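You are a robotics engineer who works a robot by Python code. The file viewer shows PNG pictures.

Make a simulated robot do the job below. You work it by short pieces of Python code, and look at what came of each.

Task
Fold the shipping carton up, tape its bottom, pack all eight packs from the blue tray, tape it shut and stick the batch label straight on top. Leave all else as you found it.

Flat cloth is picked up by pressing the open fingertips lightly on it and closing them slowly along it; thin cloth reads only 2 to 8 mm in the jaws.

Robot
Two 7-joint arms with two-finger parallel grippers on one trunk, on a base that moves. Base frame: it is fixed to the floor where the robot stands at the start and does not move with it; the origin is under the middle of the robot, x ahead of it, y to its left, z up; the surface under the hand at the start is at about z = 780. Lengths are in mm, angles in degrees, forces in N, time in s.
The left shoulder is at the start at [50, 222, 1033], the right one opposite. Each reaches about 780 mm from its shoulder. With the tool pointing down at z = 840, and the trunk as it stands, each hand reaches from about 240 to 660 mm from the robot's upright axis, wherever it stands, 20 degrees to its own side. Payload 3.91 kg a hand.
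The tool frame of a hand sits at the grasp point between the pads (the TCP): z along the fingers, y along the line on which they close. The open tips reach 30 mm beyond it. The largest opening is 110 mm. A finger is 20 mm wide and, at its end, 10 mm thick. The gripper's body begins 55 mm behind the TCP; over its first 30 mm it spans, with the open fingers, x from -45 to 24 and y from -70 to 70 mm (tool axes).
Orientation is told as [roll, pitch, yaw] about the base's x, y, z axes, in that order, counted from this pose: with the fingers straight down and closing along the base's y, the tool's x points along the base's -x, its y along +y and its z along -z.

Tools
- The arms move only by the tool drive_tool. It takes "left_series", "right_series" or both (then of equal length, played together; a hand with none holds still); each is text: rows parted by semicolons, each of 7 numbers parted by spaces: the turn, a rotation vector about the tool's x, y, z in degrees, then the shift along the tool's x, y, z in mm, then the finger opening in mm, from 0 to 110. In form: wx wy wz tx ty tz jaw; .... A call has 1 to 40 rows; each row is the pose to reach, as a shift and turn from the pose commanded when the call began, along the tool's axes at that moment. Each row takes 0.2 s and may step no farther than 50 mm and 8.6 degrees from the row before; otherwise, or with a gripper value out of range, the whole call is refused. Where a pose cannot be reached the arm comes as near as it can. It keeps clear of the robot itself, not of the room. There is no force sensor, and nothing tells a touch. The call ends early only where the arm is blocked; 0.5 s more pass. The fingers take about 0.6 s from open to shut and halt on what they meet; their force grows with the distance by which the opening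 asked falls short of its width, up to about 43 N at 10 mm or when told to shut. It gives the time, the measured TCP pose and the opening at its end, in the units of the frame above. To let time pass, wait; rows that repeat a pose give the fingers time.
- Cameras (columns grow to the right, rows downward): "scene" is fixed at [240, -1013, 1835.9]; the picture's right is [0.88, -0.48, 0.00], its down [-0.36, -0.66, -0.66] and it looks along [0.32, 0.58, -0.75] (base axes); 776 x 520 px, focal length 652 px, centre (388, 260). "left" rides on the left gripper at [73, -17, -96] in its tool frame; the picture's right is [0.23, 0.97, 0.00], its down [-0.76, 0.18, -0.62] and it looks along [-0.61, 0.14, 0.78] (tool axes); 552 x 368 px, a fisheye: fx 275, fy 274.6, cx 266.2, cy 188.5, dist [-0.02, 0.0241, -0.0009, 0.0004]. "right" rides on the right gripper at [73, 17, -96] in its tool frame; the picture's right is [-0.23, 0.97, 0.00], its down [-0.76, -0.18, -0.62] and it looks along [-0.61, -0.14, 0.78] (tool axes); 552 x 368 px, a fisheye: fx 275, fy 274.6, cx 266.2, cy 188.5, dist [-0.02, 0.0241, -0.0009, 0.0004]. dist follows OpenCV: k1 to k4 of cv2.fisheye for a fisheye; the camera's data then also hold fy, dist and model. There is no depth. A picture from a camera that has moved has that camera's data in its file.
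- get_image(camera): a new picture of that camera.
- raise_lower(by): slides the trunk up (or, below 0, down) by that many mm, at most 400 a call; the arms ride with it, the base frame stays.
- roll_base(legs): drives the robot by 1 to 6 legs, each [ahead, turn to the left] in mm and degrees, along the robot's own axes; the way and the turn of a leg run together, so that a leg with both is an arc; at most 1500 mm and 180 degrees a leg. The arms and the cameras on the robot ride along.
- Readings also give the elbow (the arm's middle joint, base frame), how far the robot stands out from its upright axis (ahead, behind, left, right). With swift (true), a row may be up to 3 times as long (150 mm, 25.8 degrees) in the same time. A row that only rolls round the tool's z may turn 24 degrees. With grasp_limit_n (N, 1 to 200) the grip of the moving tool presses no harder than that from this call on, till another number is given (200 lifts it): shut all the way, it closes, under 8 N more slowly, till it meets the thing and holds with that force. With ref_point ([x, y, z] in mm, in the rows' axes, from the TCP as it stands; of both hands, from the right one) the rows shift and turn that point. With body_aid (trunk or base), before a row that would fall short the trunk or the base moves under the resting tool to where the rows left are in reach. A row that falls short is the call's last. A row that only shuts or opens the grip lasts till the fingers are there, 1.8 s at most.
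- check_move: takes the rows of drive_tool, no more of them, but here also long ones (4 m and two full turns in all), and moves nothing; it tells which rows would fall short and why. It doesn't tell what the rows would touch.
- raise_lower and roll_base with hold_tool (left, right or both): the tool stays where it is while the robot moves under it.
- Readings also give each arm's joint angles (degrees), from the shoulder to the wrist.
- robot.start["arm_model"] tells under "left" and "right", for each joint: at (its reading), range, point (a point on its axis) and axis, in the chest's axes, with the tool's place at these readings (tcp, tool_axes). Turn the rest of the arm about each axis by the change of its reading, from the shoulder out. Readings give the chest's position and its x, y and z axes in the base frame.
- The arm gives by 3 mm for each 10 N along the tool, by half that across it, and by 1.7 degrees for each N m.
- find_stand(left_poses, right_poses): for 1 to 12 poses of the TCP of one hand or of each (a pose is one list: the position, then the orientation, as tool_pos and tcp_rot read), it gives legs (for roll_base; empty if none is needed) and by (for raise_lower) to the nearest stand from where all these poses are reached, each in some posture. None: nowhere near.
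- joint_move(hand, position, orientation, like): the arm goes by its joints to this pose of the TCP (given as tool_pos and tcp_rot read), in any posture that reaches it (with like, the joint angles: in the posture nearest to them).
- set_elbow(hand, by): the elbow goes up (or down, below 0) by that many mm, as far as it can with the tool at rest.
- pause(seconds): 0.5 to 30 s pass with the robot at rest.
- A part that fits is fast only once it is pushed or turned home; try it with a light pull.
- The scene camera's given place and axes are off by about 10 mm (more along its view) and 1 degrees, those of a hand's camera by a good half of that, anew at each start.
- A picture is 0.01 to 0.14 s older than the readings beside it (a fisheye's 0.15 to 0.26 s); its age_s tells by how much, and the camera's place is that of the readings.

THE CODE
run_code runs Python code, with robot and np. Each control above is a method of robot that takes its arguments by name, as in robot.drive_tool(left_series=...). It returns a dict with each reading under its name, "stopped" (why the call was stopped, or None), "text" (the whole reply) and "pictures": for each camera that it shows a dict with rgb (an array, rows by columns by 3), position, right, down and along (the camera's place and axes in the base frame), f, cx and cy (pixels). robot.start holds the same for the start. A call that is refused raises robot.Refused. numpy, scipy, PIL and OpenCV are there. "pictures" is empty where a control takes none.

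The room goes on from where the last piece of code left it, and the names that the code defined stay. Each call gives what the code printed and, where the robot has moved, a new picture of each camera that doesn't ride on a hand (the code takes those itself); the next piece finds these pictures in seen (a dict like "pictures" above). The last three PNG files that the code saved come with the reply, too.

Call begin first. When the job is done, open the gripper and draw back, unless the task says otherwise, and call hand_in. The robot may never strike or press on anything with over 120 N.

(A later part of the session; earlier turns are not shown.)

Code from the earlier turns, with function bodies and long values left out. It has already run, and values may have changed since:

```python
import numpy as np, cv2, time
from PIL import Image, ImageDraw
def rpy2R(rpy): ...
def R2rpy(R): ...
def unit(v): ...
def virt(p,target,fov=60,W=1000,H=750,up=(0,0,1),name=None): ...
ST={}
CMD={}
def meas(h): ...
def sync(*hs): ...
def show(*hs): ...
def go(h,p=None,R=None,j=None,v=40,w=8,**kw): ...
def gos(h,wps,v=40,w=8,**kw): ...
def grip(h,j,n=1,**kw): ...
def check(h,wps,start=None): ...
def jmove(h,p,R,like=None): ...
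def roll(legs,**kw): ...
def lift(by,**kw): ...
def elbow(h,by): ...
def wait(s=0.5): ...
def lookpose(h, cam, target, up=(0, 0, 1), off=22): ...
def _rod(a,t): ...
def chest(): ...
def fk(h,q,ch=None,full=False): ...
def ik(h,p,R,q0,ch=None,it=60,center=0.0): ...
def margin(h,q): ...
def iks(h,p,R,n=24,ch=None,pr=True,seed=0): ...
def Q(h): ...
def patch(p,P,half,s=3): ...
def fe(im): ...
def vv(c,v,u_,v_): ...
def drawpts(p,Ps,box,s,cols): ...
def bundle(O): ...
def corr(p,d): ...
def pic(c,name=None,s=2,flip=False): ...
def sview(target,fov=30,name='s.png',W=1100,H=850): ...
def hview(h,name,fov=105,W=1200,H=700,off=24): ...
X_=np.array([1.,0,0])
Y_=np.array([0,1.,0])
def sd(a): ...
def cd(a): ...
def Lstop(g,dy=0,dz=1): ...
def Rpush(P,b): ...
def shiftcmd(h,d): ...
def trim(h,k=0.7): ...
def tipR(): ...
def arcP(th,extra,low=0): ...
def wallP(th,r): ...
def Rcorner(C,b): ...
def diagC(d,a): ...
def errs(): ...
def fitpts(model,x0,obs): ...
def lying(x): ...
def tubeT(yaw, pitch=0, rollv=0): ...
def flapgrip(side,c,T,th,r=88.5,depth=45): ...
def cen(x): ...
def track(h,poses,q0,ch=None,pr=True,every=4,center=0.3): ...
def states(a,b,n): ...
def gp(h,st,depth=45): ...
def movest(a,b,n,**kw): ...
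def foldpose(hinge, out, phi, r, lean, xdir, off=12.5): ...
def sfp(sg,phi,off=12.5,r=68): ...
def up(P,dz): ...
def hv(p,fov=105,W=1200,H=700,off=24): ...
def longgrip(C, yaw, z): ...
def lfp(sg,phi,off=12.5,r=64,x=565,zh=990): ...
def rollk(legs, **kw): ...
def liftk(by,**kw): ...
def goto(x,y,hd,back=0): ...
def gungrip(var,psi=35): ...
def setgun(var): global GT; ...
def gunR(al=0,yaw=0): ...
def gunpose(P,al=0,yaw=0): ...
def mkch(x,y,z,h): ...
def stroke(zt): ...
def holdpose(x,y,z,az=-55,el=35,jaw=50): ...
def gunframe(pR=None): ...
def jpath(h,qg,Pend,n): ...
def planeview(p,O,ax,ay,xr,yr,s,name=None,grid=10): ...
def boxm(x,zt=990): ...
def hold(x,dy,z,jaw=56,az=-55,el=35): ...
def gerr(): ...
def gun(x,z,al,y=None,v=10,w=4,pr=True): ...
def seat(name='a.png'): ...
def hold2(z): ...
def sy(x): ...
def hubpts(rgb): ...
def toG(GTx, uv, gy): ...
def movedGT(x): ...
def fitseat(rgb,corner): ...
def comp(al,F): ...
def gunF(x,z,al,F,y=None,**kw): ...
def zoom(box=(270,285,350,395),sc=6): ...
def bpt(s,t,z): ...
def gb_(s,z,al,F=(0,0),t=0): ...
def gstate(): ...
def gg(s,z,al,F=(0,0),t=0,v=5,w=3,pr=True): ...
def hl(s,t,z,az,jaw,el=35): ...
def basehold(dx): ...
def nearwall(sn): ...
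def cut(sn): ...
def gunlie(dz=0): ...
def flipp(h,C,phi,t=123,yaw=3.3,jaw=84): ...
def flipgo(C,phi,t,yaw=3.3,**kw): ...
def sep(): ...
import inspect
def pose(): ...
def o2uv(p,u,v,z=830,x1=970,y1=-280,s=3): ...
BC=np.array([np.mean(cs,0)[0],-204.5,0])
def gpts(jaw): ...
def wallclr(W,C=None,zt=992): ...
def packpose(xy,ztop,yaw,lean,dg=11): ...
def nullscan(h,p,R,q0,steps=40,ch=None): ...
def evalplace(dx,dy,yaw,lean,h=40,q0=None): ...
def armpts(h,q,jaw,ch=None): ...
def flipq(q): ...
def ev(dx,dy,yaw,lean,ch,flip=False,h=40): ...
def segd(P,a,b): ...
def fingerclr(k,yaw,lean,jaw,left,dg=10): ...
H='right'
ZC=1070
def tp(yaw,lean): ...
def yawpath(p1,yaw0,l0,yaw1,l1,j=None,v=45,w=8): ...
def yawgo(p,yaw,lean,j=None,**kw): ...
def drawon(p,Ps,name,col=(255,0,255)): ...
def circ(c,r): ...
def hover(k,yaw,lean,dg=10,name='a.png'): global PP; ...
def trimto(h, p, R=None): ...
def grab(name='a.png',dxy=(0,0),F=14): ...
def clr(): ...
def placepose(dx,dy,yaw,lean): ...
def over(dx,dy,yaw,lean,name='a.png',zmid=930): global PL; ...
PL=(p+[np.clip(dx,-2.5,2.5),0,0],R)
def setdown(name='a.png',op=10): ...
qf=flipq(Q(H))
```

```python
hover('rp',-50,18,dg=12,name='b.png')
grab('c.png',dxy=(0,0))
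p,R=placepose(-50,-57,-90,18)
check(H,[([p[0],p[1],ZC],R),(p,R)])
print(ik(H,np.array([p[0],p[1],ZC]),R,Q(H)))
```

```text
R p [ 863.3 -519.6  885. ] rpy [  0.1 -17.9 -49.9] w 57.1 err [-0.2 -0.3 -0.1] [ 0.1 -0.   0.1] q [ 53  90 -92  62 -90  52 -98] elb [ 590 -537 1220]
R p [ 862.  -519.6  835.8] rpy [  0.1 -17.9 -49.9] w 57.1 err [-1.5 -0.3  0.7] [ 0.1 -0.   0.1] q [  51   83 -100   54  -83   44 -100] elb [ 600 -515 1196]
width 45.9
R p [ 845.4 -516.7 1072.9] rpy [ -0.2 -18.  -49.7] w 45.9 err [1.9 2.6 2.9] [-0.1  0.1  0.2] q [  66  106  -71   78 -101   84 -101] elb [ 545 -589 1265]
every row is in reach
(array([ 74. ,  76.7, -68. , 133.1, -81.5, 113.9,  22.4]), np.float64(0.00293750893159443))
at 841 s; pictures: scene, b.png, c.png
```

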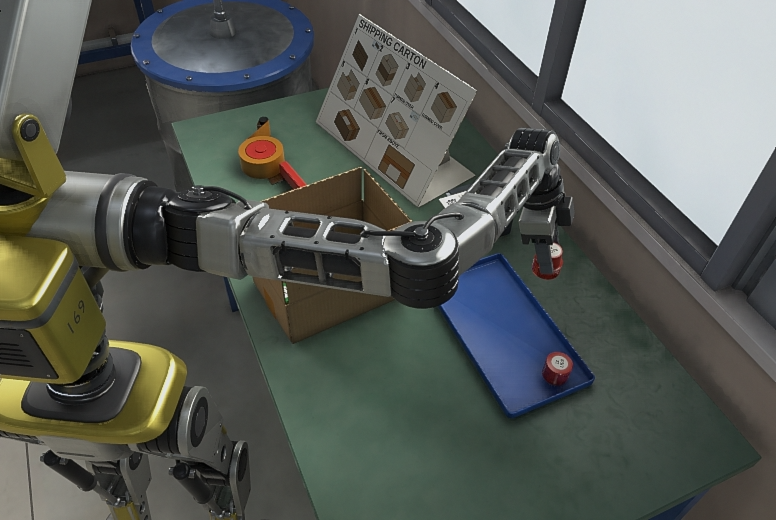

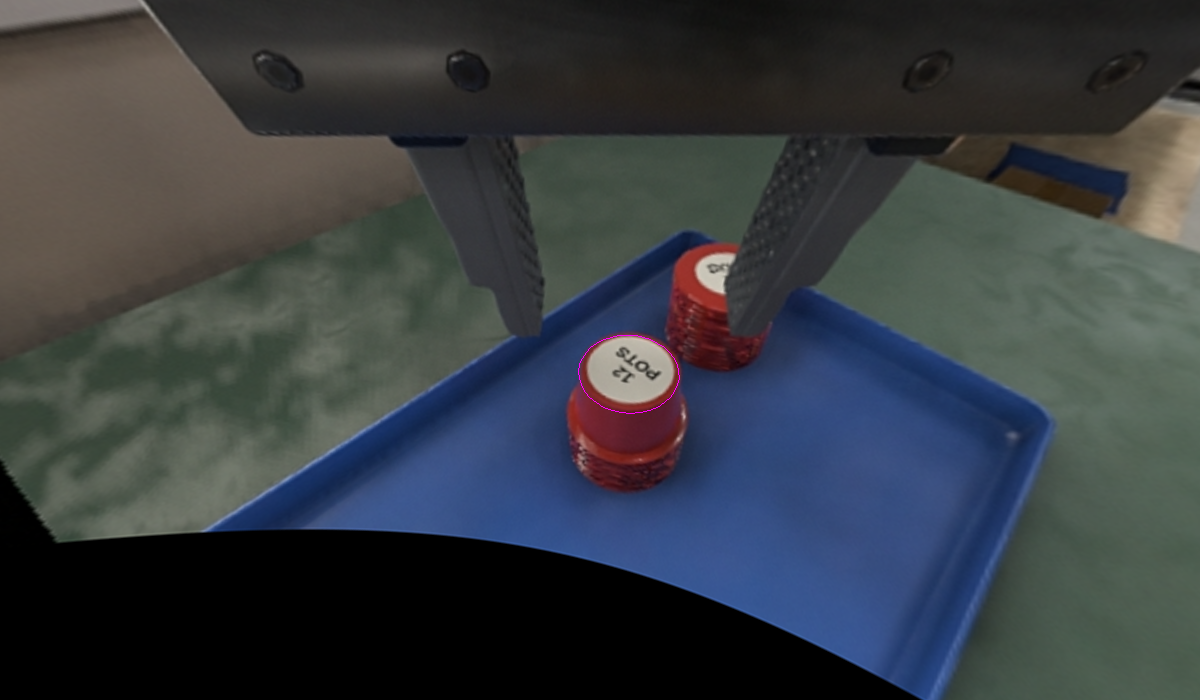

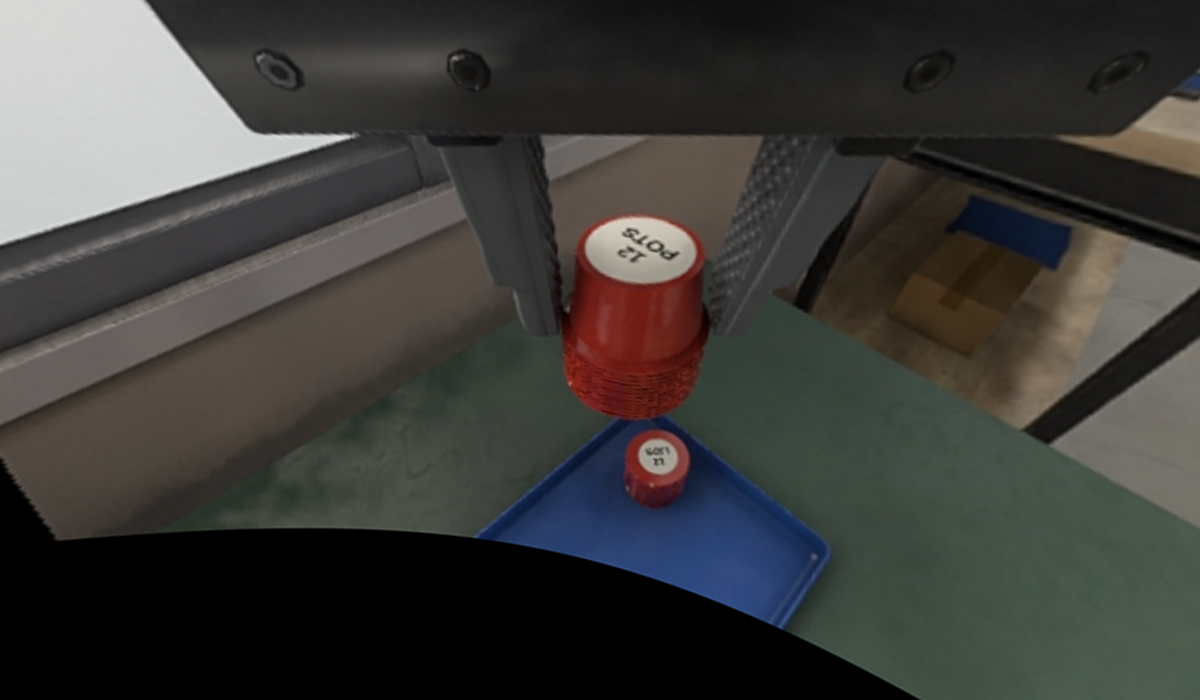

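```python
ZC=1062
over(-49,-56,-90,18,name='b.png',zmid=905)
if np.linalg.norm(meas(H)[0][:2]-PL[0][:2])<5 and setdown('a.png'):
    print(fingerclr('rl',-60,18,60,[],8))
    hover('rl',-60,18,dg=8,name='c.png')
```

```text
R p [ 539.6 -256.  1029.8] rpy [ -0.1 -18.1 -90. ] w 45.9 err [-0.5 -1.1 -2.2] [-0.1  0.1 -0. ] q [ 71  77 -74 133 -88 108  21] elb [ 621 -475 1203]
R p [ 538.  -256.8  904.2] rpy [  0.3 -18.3 -90.2] w 45.9 err [-2.1 -1.9 -0.8] [-0.3 -0.3 -0.1] q [  56   72  -83  125 -108   92   20] elb [ 618 -464 1168]
clr [ 7.6 67. ]
pred arm clr 19
pred arm clr 19
R p [ 540.7 -256.2  838.4] rpy [ -0.2 -18.1 -90. ] w 45.9 err [ 0.6 -1.3 -0.7] [-0.1  0.2 -0.1] q [  52   67  -89  117 -114   84   19] elb [ 617 -449 1142]
clr [ 9.8 20.3]
R p [ 539.6 -255.  1062.6] rpy [ -0.1 -17.9 -90. ] w 55.6 err [-0.5 -3.1  0.6] [ 0.1  0.1 -0. ] q [ 73  76 -68 133 -82 114  22] elb [ 620 -469 1205]
(99, np.float64(10.444628690680812))
R p [ 870.  -597.8  878.6] rpy [ -0.1 -18.2 -60.1] w 62.0 err [ 2.4 -0.6 -2.3] [-0.2 -0.  -0.1] q [  57   89 -105   46  -74   50 -107] elb [ 591 -537 1206]
at 858 s; pictures: scene, b.png, a.png, c.png
```

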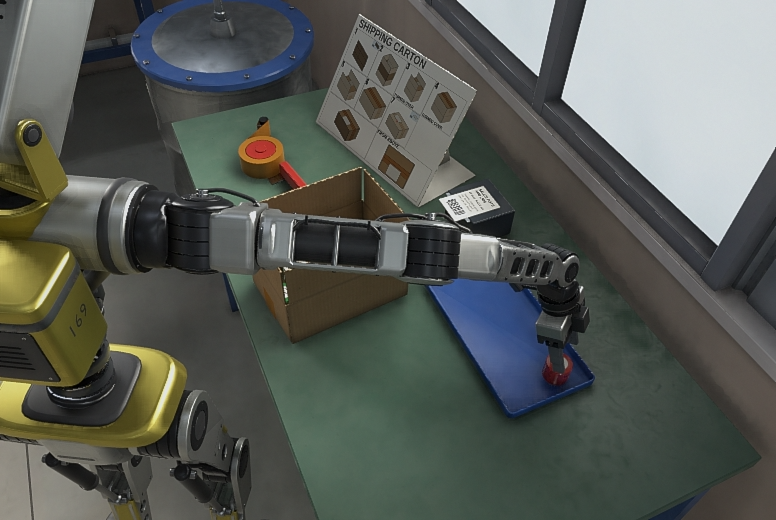

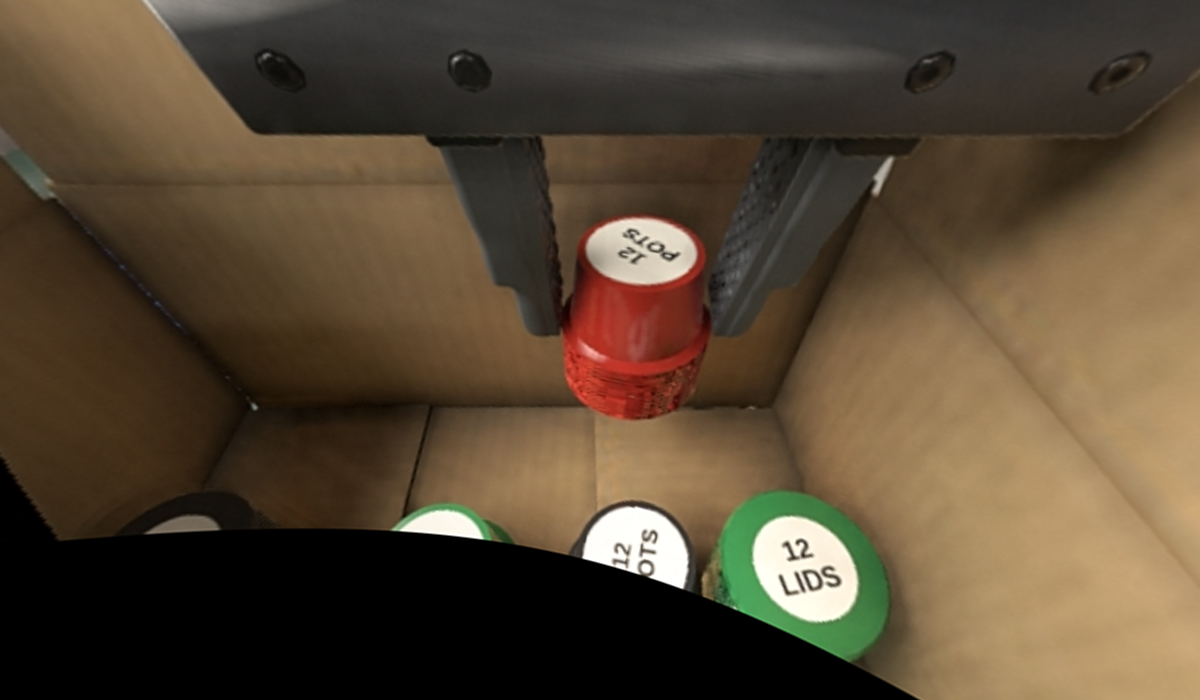

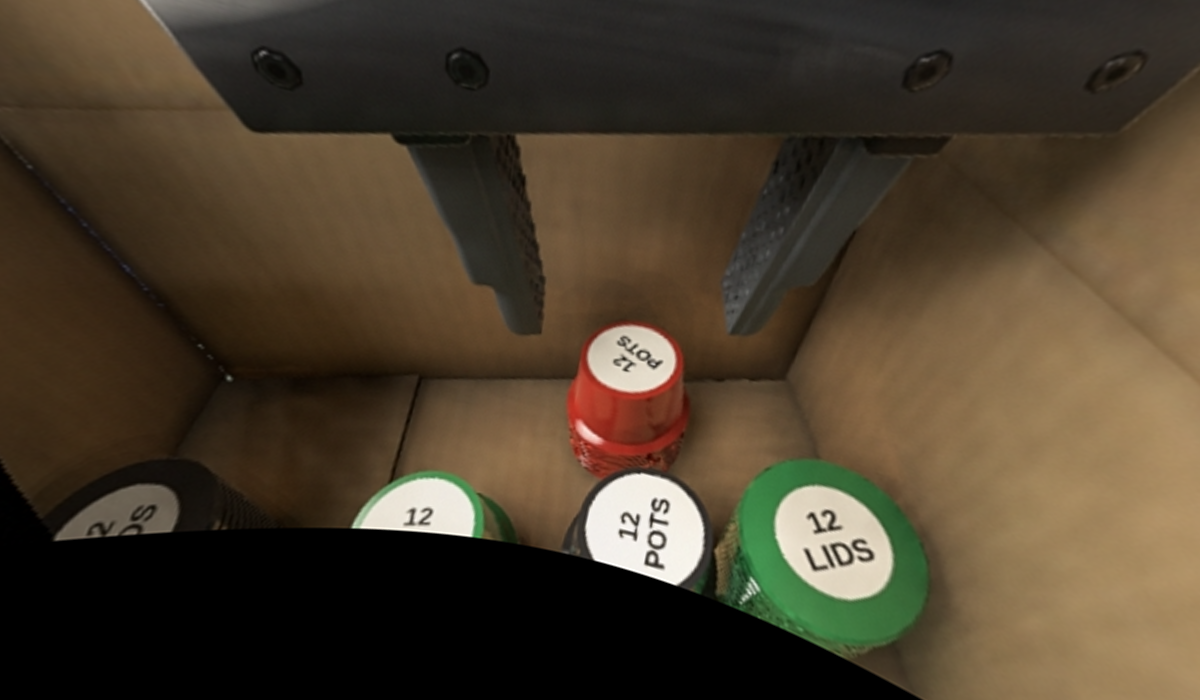

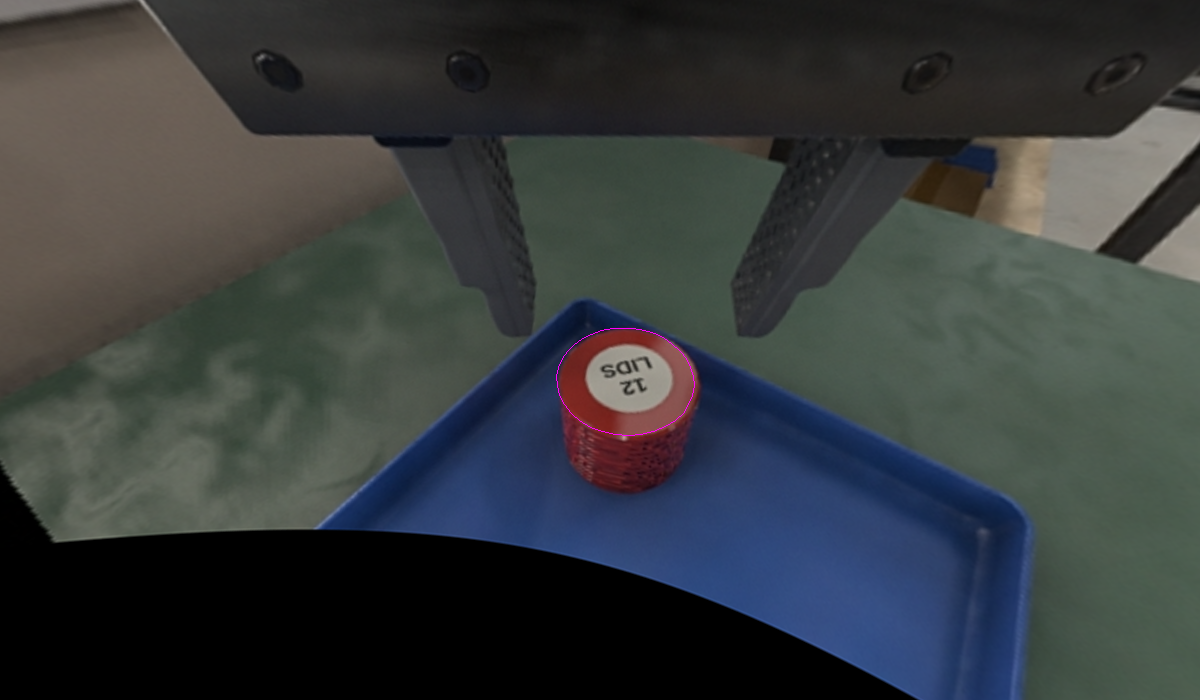

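```python
grab('c.png',dxy=(0,0))
if 46<ST['right_width']<51:
    over(52,-57,-90,18,name='b.png',zmid=905); setdown('a.png')
```

```text
R p [ 865.9 -597.1  830.6] rpy [  0.3 -17.9 -59.7] w 62.0 err [-1.7  0.1 -0.3] [ 0.2 -0.2  0.4] q [  50   80 -114   36  -56   42 -114] elb [ 604 -501 1174]
width 48.0
R p [ 846.7 -597.1 1063.9] rpy [  0.2 -17.8 -60.1] w 48.0 err [-0.9  0.1  1.9] [ 0.3 -0.1 -0. ] q [  70  108  -76   68 -100   83 -104] elb [ 535 -603 1253]
R p [ 640.8 -255.9 1031.2] rpy [ -0.7 -18.2 -89.8] w 48.0 err [-0.3  0.  -0.8] [-0.2  0.7 -0. ] q [ 68  79 -68 114 -93 110  -1] elb [ 616 -482 1204]
R p [ 641.2 -255.   903.5] rpy [ -0.6 -17.9 -89.6] w 48.0 err [ 0.1  0.9 -1.5] [0.1 0.6 0.2] q [  54   74  -76  107 -105   92   -2] elb [ 616 -470 1168]
clr [ 5.8 66.8]
pred arm clr 16
pred arm clr 18
R p [ 640.2 -255.5  834.1] rpy [  0.  -17.9 -89.9] w 48.0 err [-0.9  0.4 -0.8] [0.1 0.  0.1] q [  51   69  -83  100 -110   82   -1] elb [ 618 -453 1148]
clr [ 7.7 16.7]
R p [ 640.1 -253.7 1062. ] rpy [  0.  -17.7 -89.9] w 58.0 err [-1.  -0.8  0. ] [0.3 0.  0.1] q [ 71  78 -65 114 -91 115  -1] elb [ 616 -480 1208]
at 876 s; pictures: scene, c.png, b.png, a.png
```

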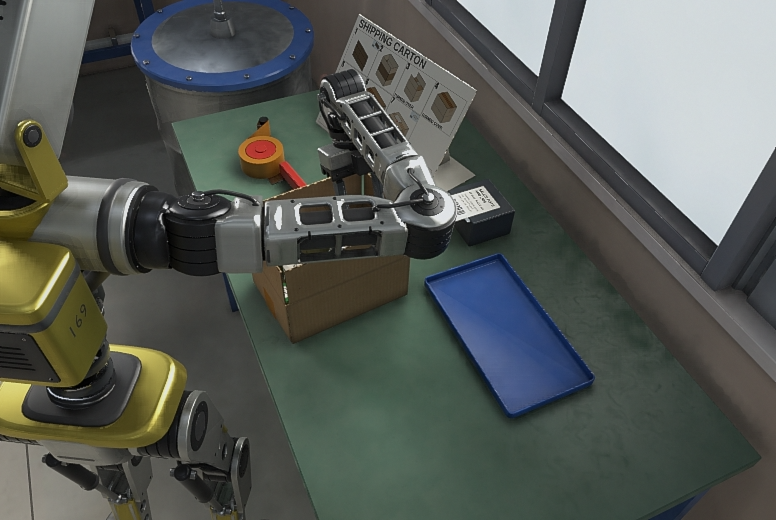

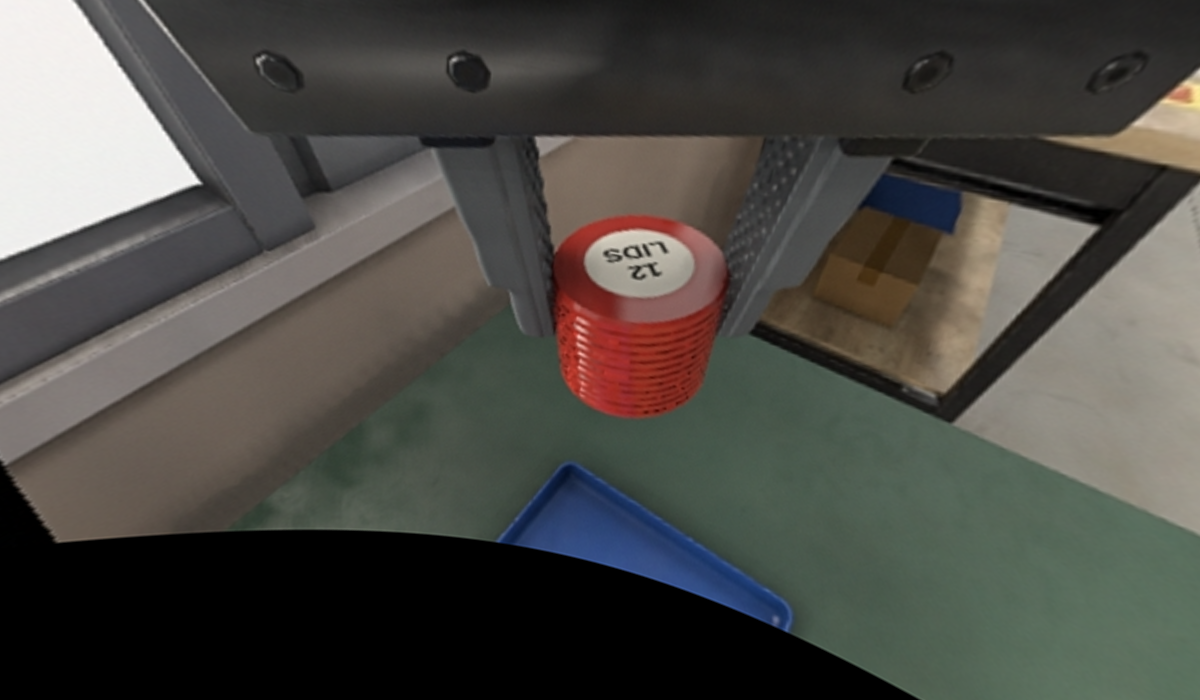

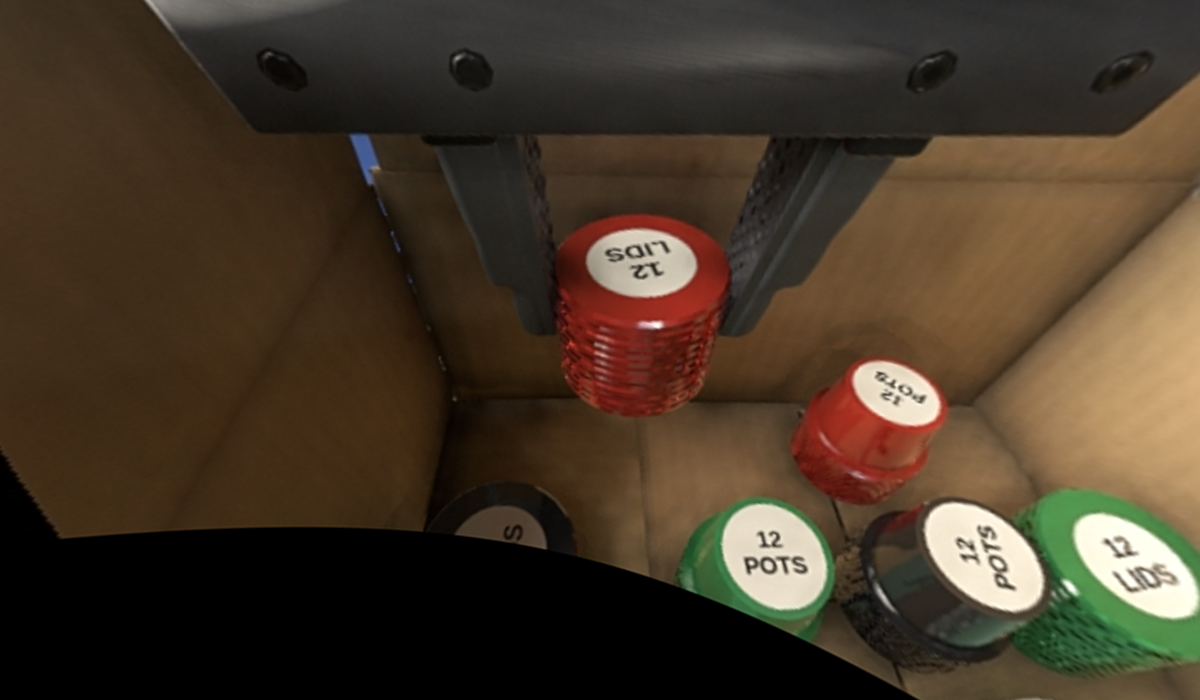

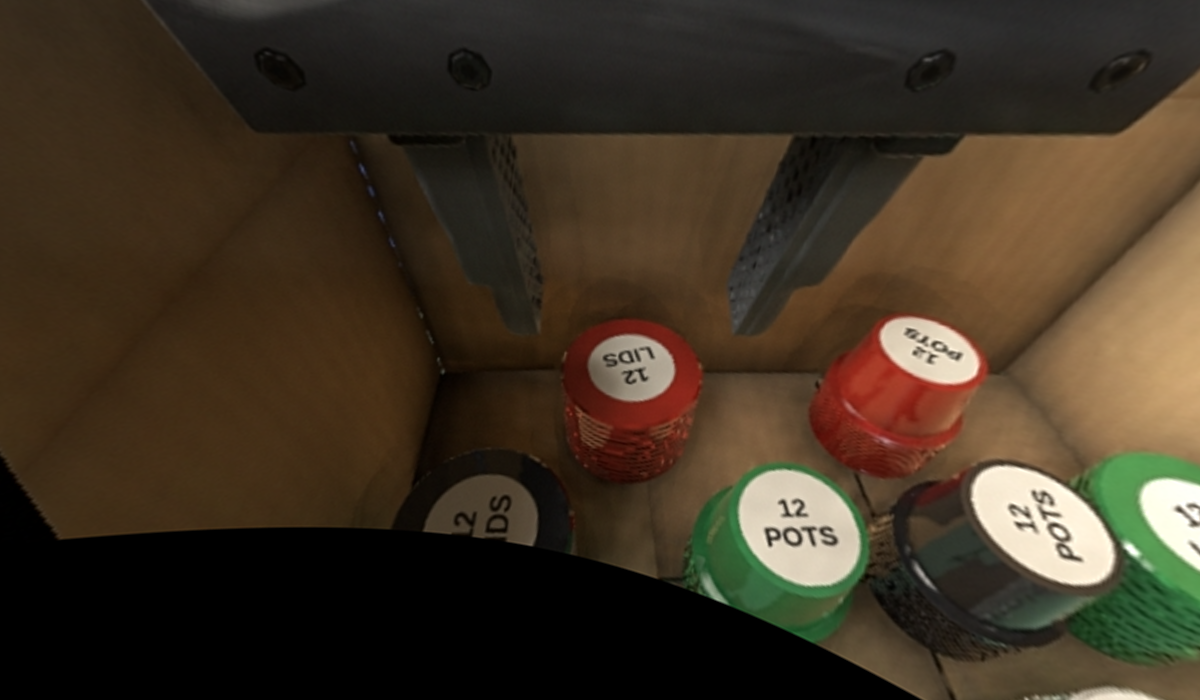

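```python
grip(H,110,grasp_limit_n=200,quiet=True)
yawgo([600,-230,1065],0,-12); wait(0.6); B2=pic(H); Image.fromarray(hv(B2)['rgb']).save('a.png')
yawgo([700,-30,1075],5,12); wait(0.6); Cd=pic(H)
virt(Cd,(880,100,900),75,1300,900,name='b.png')
sview((880,110,905),19,'c.png')
```

```text
R p [ 600.  -229.8 1063.4] rpy [ 0.2 11.8  0.1] w 109.8 err [ 0.   0.2 -1.6] [ 0.2 -0.2  0.1] q [ 67  86 -60 118 -77  97 -92] elb [ 604 -518 1219]
R p [ 701.4  -31.5 1075.1] rpy [ -0.5 -12.    5.1] w 109.8 err [ 1.4 -1.5  0.1] [-0.5 -0.  -0. ] q [  83   46  -72   80 -109  101 -100] elb [ 627 -313 1206]
at 882 s; pictures: scene, a.png, b.png, c.png
```

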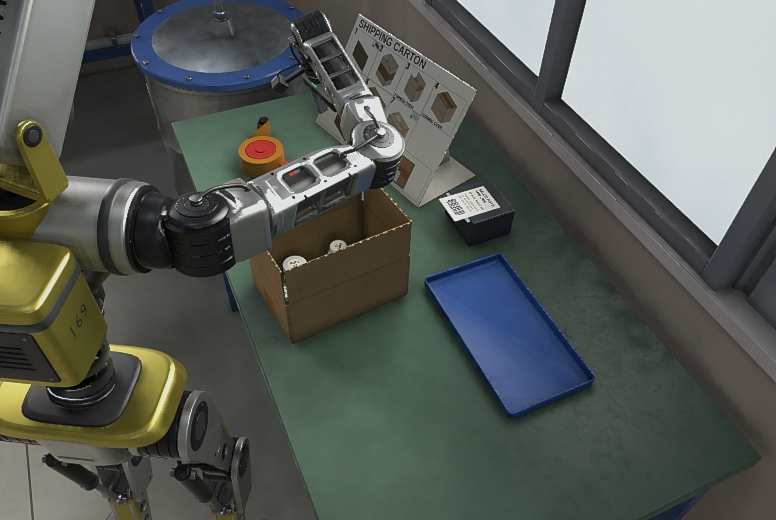

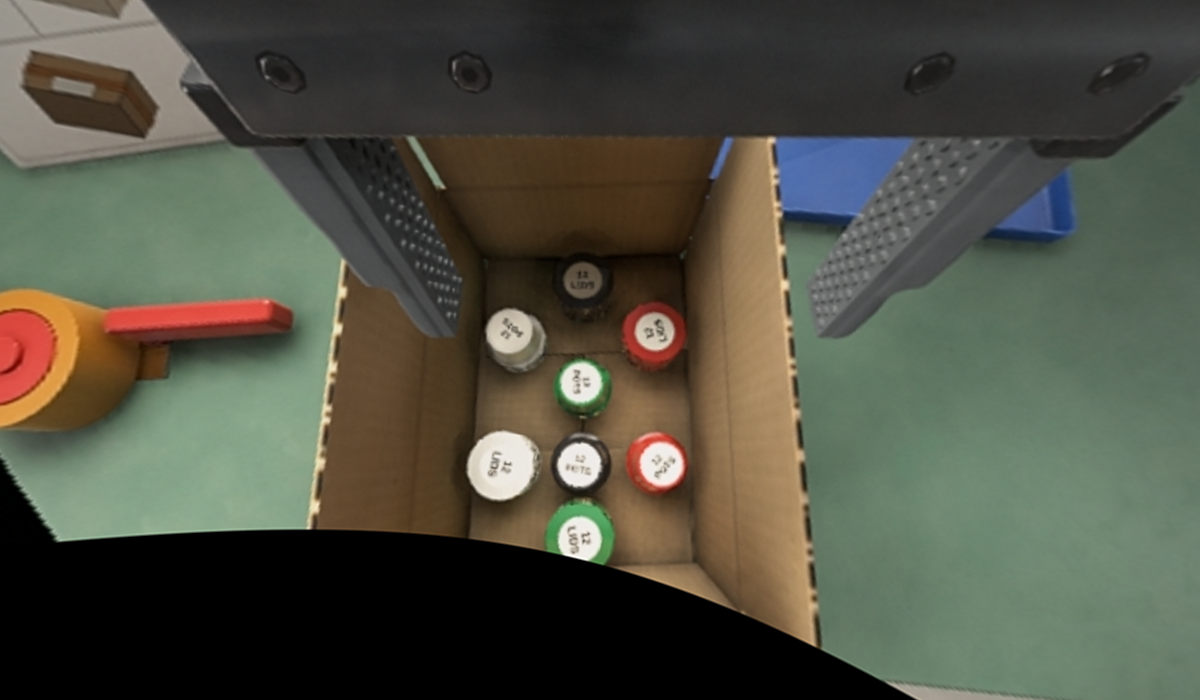

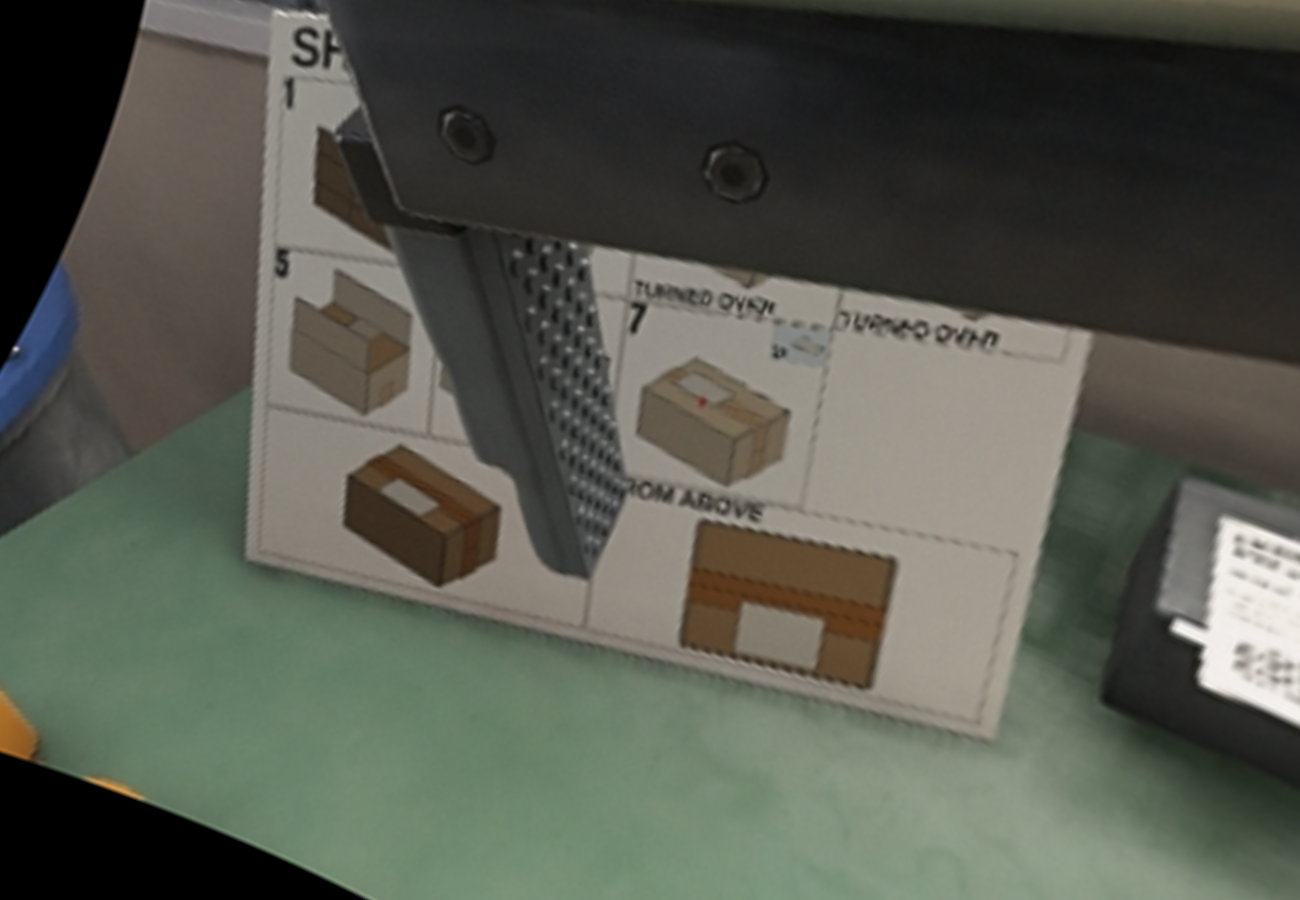

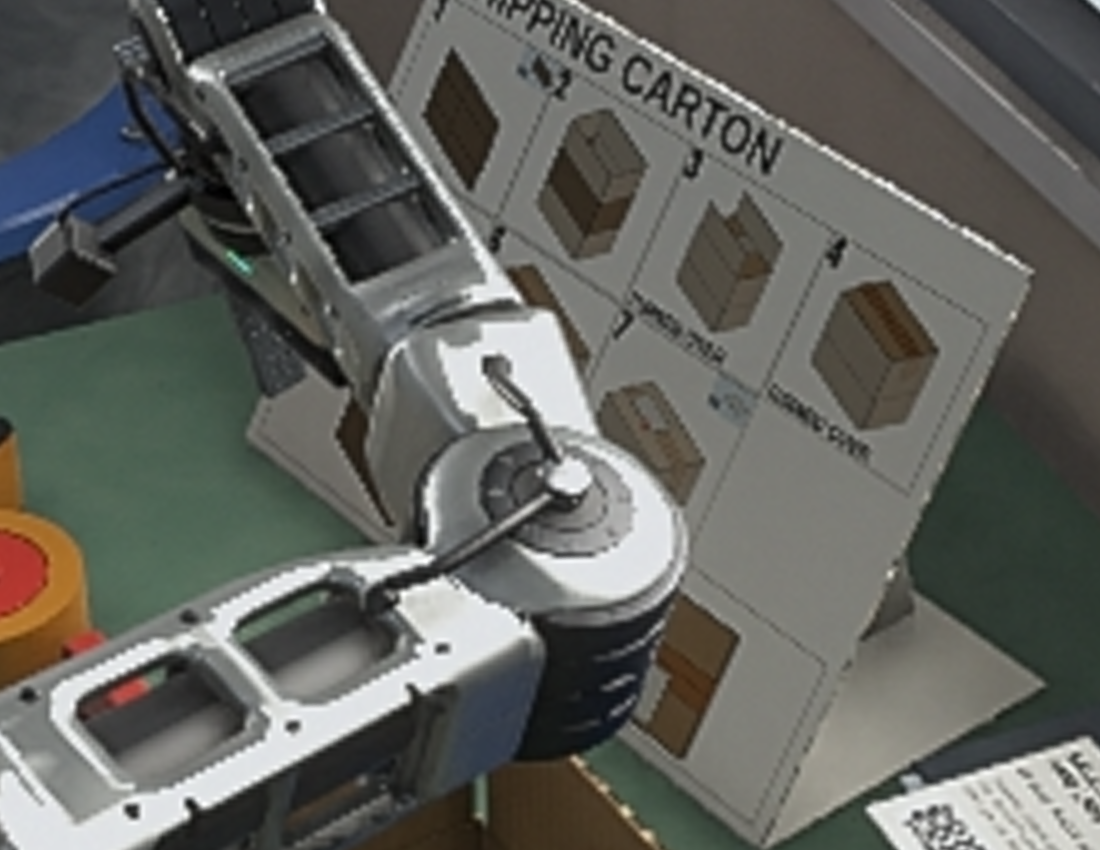

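```python
import dis,io,contextlib
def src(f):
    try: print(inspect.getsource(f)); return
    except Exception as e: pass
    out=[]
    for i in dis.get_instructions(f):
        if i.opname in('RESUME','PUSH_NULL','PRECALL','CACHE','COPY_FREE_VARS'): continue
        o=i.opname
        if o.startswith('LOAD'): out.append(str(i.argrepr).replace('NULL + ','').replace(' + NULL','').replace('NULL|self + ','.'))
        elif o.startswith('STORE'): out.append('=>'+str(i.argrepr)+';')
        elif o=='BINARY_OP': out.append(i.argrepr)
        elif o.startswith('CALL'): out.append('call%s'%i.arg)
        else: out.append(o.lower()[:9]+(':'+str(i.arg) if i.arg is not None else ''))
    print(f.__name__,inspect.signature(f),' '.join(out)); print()
for f in(foldpose,sfp,lfp,up,holdpose,hl,bpt,gb_,gg,comp,gstate,nearwall,cut,basehold,gunlie,gunpose,gunR,gunframe,gungrip,setgun,rollk,liftk,goto,trim): src(f)
```

```text
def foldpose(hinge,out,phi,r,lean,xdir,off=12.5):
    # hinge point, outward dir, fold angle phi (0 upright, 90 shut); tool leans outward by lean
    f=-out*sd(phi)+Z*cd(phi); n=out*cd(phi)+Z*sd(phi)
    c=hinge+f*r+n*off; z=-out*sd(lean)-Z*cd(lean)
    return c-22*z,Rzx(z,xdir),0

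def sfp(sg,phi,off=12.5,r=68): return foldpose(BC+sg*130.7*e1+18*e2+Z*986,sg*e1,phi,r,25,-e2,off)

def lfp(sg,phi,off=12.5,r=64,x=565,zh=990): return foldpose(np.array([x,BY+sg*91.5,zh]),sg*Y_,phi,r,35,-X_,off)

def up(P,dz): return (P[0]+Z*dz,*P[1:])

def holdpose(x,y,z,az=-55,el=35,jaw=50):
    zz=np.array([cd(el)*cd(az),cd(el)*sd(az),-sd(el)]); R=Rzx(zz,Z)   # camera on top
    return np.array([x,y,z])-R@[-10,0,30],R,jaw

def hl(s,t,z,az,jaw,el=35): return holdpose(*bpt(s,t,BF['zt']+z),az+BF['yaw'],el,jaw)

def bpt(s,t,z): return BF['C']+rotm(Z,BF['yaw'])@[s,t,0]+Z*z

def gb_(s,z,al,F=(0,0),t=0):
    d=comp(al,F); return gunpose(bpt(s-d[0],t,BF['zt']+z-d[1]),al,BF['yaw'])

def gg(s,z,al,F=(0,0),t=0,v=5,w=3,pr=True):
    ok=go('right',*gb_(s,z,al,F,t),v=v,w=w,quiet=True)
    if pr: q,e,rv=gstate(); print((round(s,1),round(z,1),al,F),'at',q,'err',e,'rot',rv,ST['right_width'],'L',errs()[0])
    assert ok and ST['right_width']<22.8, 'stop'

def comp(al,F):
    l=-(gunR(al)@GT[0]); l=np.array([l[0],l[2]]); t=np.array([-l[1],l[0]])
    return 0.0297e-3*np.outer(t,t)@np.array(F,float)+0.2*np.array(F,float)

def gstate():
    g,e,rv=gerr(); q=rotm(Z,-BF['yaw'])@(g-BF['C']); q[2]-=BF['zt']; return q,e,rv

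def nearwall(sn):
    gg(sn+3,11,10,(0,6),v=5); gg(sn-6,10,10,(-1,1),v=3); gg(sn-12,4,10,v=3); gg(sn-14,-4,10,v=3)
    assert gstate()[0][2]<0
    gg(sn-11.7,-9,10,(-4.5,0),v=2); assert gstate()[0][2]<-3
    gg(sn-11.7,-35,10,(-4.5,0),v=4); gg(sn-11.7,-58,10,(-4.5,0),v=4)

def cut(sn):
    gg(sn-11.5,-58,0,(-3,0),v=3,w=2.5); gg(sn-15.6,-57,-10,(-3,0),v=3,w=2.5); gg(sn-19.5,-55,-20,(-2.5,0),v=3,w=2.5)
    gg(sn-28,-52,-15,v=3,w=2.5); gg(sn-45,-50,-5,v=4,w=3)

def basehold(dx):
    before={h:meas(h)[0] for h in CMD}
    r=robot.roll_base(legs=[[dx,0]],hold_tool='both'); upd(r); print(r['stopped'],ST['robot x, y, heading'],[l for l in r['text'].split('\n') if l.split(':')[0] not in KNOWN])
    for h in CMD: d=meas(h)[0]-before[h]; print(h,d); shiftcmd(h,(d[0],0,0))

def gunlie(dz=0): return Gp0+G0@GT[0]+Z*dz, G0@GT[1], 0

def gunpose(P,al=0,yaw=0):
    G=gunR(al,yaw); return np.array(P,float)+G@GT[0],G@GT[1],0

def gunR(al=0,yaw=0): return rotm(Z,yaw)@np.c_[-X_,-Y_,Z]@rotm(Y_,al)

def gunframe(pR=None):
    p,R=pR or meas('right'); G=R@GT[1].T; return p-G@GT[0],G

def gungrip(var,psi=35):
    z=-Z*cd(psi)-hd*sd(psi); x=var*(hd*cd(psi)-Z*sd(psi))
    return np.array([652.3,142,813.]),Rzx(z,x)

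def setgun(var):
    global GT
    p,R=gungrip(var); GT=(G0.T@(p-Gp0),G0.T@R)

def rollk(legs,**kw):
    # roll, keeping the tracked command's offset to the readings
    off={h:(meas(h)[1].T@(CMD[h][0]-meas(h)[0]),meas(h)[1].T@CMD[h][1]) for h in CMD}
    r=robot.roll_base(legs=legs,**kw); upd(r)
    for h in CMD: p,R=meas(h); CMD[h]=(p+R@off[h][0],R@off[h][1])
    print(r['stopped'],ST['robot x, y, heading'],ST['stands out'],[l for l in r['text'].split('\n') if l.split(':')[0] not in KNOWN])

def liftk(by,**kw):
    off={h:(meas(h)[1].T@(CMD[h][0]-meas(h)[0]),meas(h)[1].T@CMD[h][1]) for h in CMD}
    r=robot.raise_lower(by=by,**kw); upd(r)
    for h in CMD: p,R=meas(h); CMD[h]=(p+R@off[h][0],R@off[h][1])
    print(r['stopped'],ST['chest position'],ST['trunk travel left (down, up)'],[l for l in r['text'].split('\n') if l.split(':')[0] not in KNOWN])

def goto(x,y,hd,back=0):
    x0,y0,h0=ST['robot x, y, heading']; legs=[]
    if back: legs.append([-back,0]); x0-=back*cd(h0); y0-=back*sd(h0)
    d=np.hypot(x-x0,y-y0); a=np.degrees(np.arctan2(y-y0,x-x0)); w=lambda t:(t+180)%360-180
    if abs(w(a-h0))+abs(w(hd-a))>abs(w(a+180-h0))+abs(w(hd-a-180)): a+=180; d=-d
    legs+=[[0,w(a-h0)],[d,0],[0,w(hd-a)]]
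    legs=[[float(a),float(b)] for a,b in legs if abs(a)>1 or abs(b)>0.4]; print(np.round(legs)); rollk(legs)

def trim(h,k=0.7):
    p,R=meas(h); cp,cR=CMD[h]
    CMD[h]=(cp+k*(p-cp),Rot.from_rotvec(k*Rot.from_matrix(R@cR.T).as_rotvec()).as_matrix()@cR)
at 882 s; pictures: none, as the robot has not moved
```

```python
def sf(sg,phi,off=12.5,r=68):
    return foldpose(np.array([BC[0]+sg*130.7,BC[1]+sg*16,897]),sg*X_,phi,r,25,-sg*Y_,off)
for h,sg in(('right',1),('left',-1)):
    P=[up(sf(sg,-10),70)]+[sf(sg,a) for a in range(-10,126,15)]
    print(h,P[0][0],R2rpy(P[0][1]),P[-1][0])
    qs=iks(h,P[0][0],P[0][1],n=16)
    for q in qs[:3]:
        q=q.copy(); mm=99
        for p,R,j in P: q,e=ik(h,p,R,q,center=0.2); mm=min(mm,margin(h,q)-e)
        W,F=armpts(h,q,0)
        print('  end',np.round(q).astype(int),'minmargin %.0f'%mm,'elb',np.round(fk(h,q,None,True)[2][3]))
show()
```

```text
right [ 753.2 -188.5 1051.7] [25.  0. 90.] [ 666.2 -188.5  888.2]
[104   8 115  58  61 101  85] m 14 elb [ 552 -180 1287]
[ 101    7  108   58 -113 -104  -97] m 11 elb [ 549 -173 1271]
[  91   62  -92   58  111 -105  -37] m 10 elb [ 635 -398 1226]
  end [ 86  -6 117  78  81  86  74] minmargin 14 elb [ 498. -128. 1195.]
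  end [  83   -7  113   78  -96  -89 -106] minmargin 11 elb [ 492. -126. 1182.]
  end [ 57  66 -75  78 103 -83 -28] minmargin 10 elb [ 622. -433. 1151.]
left [ 425.  -220.5 1051.7] [ 25.   0. -90.] [ 512.  -220.5  888.2]
[  87  -18  -89  106 -116   84  160] m 5 elb [ 224   42 1209]
[ 98 -18 -93 106  71 -75 -16] m 5 elb [ 224   39 1259]
  end [  41  -22  -83   75 -156   81  127] minmargin -61 elb [ 183.  -52. 1022.]
  end [ 41 -22 -83  75  24 -81 -53] minmargin -61 elb [ 183.  -52. 1022.]
L p [ 175.7  214.2 1222.3] rpy [  0.1  40.  174.5] w 110.0 err [-0.4  1.2  0.4] [0.1 0.2 0.7] q [ 74  66 -41 106 -72  87 -18] elb [-168  141 1200]
R p [ 701.6  -31.7 1074.9] rpy [ -0.4 -12.2   5.1] w 109.8 err [ 1.6 -1.7 -0.1] [-0.4 -0.2  0. ] q [  83   46  -71   80 -110  101 -100] elb [ 628 -317 1203]
at 882 s; pictures: none, as the robot has not moved
```

```python
def arcm(h,P,q0,ch):
    q,e=ik(h,P[0][0],P[0][1],q0,ch,center=0.5); mm=margin(h,q)-e; q1=q.copy(); cl=999
    for p,R,j in P[1:]:
        q,e=ik(h,p,R,q,ch,center=0.2); mm=min(mm,margin(h,q)-e)
        F=armpts(h,q,0,ch)[1]; cl=min(cl,wallclr(F)[0].min())
    return mm,cl,np.round(q1).astype(int),np.round(q).astype(int)
PR=[up(sf(1,-10),60)]+[sf(1,a) for a in(-10,30,70,125)]; PLf=[up(sf(-1,-10),60)]+[sf(-1,a) for a in(-10,30,70,125)]
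for x,y,hd_ in[(128,-290,35),(128,-290,25),(118,-350,35),(110,-400,45),(140,-230,30),(118,-350,25)]:
    ch=mkch(x,y,1236,hd_)
    print((x,y,hd_),'R',arcm('right',PR,[91,50,-92,58,111,-95,-37],ch),'L',arcm('left',PLf,[95,0,-90,106,71,-75,-16],ch))
```

```text
(128, -290, 35) R (np.float64(-7.979065725780508), np.float64(23.983654730213658), array([  86,   17,  -78,   16,   93, -110,  -54]), array([ 68,  30, -84,  51,  99, -89, -37])) L (np.float64(16.452963769662652), np.float64(23.979471576428494), array([ 97,  -3, -99, 118,  67, -78,   1]), array([ 60,  -6, -96,  88,  38, -75, -25]))
(128, -290, 25) R (np.float64(-44.63680791427098), np.float64(23.983378886195794), array([  88,   11,  -85,   24,  101, -105,  -49]), array([ 71,   5, -80,  21,  91, -94, -50])) L (np.float64(19.243794096086617), np.float64(23.97874718114646), array([ 100,    4, -101,  125,   67,  -79,   10]), array([ 64,   3, -99,  96,  39, -76, -15]))
(118, -350, 35) R (np.float64(-42.20977437075254), np.float64(23.98442920322765), array([  88,   16,  -84,   23,  101, -105,  -46]), array([ 70,   9, -76,  18,  91, -93, -48])) L (np.float64(23.238612713557192), np.float64(23.979852119895284), array([ 94,   9, -98, 121,  65, -77,  -9]), array([ 62,   2, -94,  89,  41, -71, -31]))
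(110, -400, 45) R (np.float64(-37.623787296682444), np.float64(23.949257993978918), array([  87,   24,  -82,   23,  100, -105,  -44]), array([ 72,   9, -63,   3,  80, -94, -54])) L (np.float64(19.220369552328712), np.float64(23.980851001186522), array([ 90,   8, -94, 113,  66, -74, -26]), array([ 61,  -4, -91,  79,  44, -67, -47]))
(140, -230, 30) R (np.float64(6.535786602701537), np.float64(23.983642562497337), array([  87,   22,  -89,   27,  103, -108,  -53]), array([ 69,  34, -87,  60, 100, -88, -37])) L (np.float64(11.168214708854892), np.float64(23.978876200893495), array([100, -12, -99, 116,  69, -80,  12]), array([ 59, -11, -98,  87,  35, -80, -16]))
(118, -350, 25) R (np.float64(-79.60365156230813), np.float64(31.300370158743362), array([  89,    7,  -87,   25,  105, -101,  -44]), array([ 72,   2, -83,  25,  95, -91, -44])) L (np.float64(15.6925590052289), np.float64(23.979235503049324), array([  96,   18, -100,  128,   64,  -79,    0]), array([ 64,  13, -95,  98,  39, -73, -22]))
at 882 s; pictures: none, as the robot has not moved
```

```python
def sf(sg,phi,off=12.5,r=68):
    return foldpose(np.array([BC[0]+sg*130.7,BC[1]+sg*16,897]),sg*X_,phi,r,20 if sg>0 else 22,-sg*Y_,off)
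PR=[up(sf(1,-10),70)]+[sf(1,a) for a in(-10,30,70,125)]; PLf=[up(sf(-1,-10),70)]+[sf(-1,a) for a in(-10,30,70,125)]
for hd_ in(38,41,44):
    ch=mkch(128,-290,1236,hd_)
    print(hd_,'R',arcm('right',PR,[91,50,-92,58,111,-95,-37],ch),'L',arcm('left',PLf,[95,0,-90,106,71,-75,-16],ch))
yawgo([680,-400,1120],0,10,0)
rollk([[0,40-pose()[2]]])
qf=flipq(Q('right')); jmove('right',(700,-400,1120),tp(10,5),like=qf)
show()
```

```text
38 R (np.float64(11.225521878282441), np.float64(26.59243624734175), array([  89,   31,  -90,   37,  104, -104,  -44]), array([ 68,  39, -85,  63,  96, -84, -30])) L (np.float64(12.538757413965802), np.float64(25.191237397260764), array([ 99,  -6, -97, 114,  73, -77,  -4]), array([ 60, -10, -96,  83,  42, -75, -30]))
41 R (np.float64(12.445214731527857), np.float64(26.592779781849217), array([  90,   38,  -91,   44,  106, -103,  -41]), array([ 67,  44, -84,  68,  97, -83, -28])) L (np.float64(9.602702146518762), np.float64(25.19178879598651), array([ 98,  -8, -96, 112,  73, -77,  -7]), array([ 59, -13, -95,  80,  41, -75, -33]))
44 R (np.float64(13.314279012480826), np.float64(26.593063318971474), array([  90,   44,  -92,   50,  107, -102,  -39]), array([ 66,  49, -83,  71,  97, -82, -27])) L (np.float64(6.6878030642122255), np.float64(25.192335601210786), array([ 98, -10, -96, 110,  73, -76, -10]), array([ 57, -16, -94,  78,  40, -75, -36]))
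R p [ 677.3 -398.4 1119.9] rpy [  0.  -10.1   0.1] w 0.0 err [-2.7  1.6 -0.1] [ 0.  -0.1  0.1] q [  83  118  -68  122  -87   97 -121] elb [ 490 -632 1243]
None [126.4, -289.4, 40.2] [509.0, 293.0, 560.0, 555.0] []
R p [ 698.6 -400.2 1120.6] rpy [-0.1 -5.   9.9] w 0.0 err [0. 0. 0.] [0. 0. 0.] q [  87   87  -70  106   91 -103   49] elb [ 526 -630 1229]
L p [ 299.8  187.  1221.9] rpy [  0.  40. 160.] w 110.0 err [0.3 0.9 0.3] [0.1 0.2 0.6] q [ 74  66 -41 106 -73  87 -18] elb [ -50  198 1202]
R p [ 698.6 -400.2 1120.6] rpy [-0.1 -5.   9.9] w 0.0 err [0. 0. 0.] [0. 0. 0.] q [  87   87  -70  106   91 -103   49] elb [ 526 -630 1229]
at 891 s; pictures: scene
```

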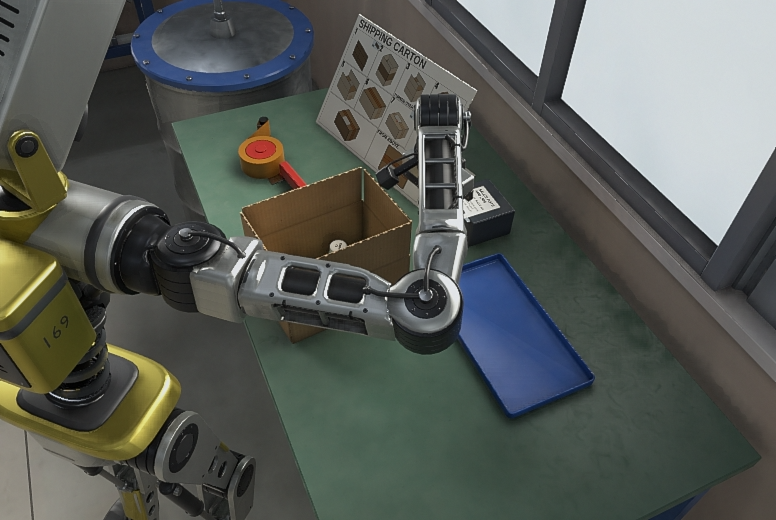

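```python
grip('left',0,quiet=True)
jmove('left',(400,0,1140),sf(-1,0)[1],like=[100,20,-92,115,80,-85,20])
gos('right',[((730,-300,1090),rpy2R((10,0,60))),up(sf(1,-10),70)])
gos('left',[((420,-150,1080),),up(sf(-1,-10),70)])
wait(0.5); show()
sview((590,-205,960),24,'a.png')
```

```text
L p [ 399.7    0.  1140. ] rpy [ 21.7  -0.1 -90.2] w 0.0 err [0. 0. 0.] [0. 0. 0.] q [ 98  34 -80 119  88 -84 -44] elb [ 120  194 1266]
R p [ 750.5 -188.4 1054.9] rpy [20.2 -0.2 90.3] w 0.0 err [-0.9  0.1  2.4] [0.2 0.2 0.3] q [  85   35  -74   42   93 -109  -41] elb [ 605 -382 1210]
L p [ 427.3 -222.2 1050.4] rpy [ 22.2   0.1 -90. ] w 0.0 err [ 1.3 -1.7 -1.8] [ 0.1 -0.2 -0. ] q [ 90  -7 -90 112  68 -86 -10] elb [ 284   56 1228]
L p [ 427.1 -221.7 1050.5] rpy [ 22.3  -0.1 -90. ] w 0.0 err [ 1.1 -1.2 -1.7] [-0.1 -0.3  0. ] q [ 90  -7 -90 113  68 -85 -10] elb [ 280   58 1230]
R p [ 752.3 -187.5 1053.1] rpy [20.1 -0.2 90.2] w 0.0 err [0.9 1.  0.6] [0.2 0.1 0.2] q [  85   35  -74   42   93 -109  -41] elb [ 602 -385 1209]
at 902 s; pictures: scene, a.png
```

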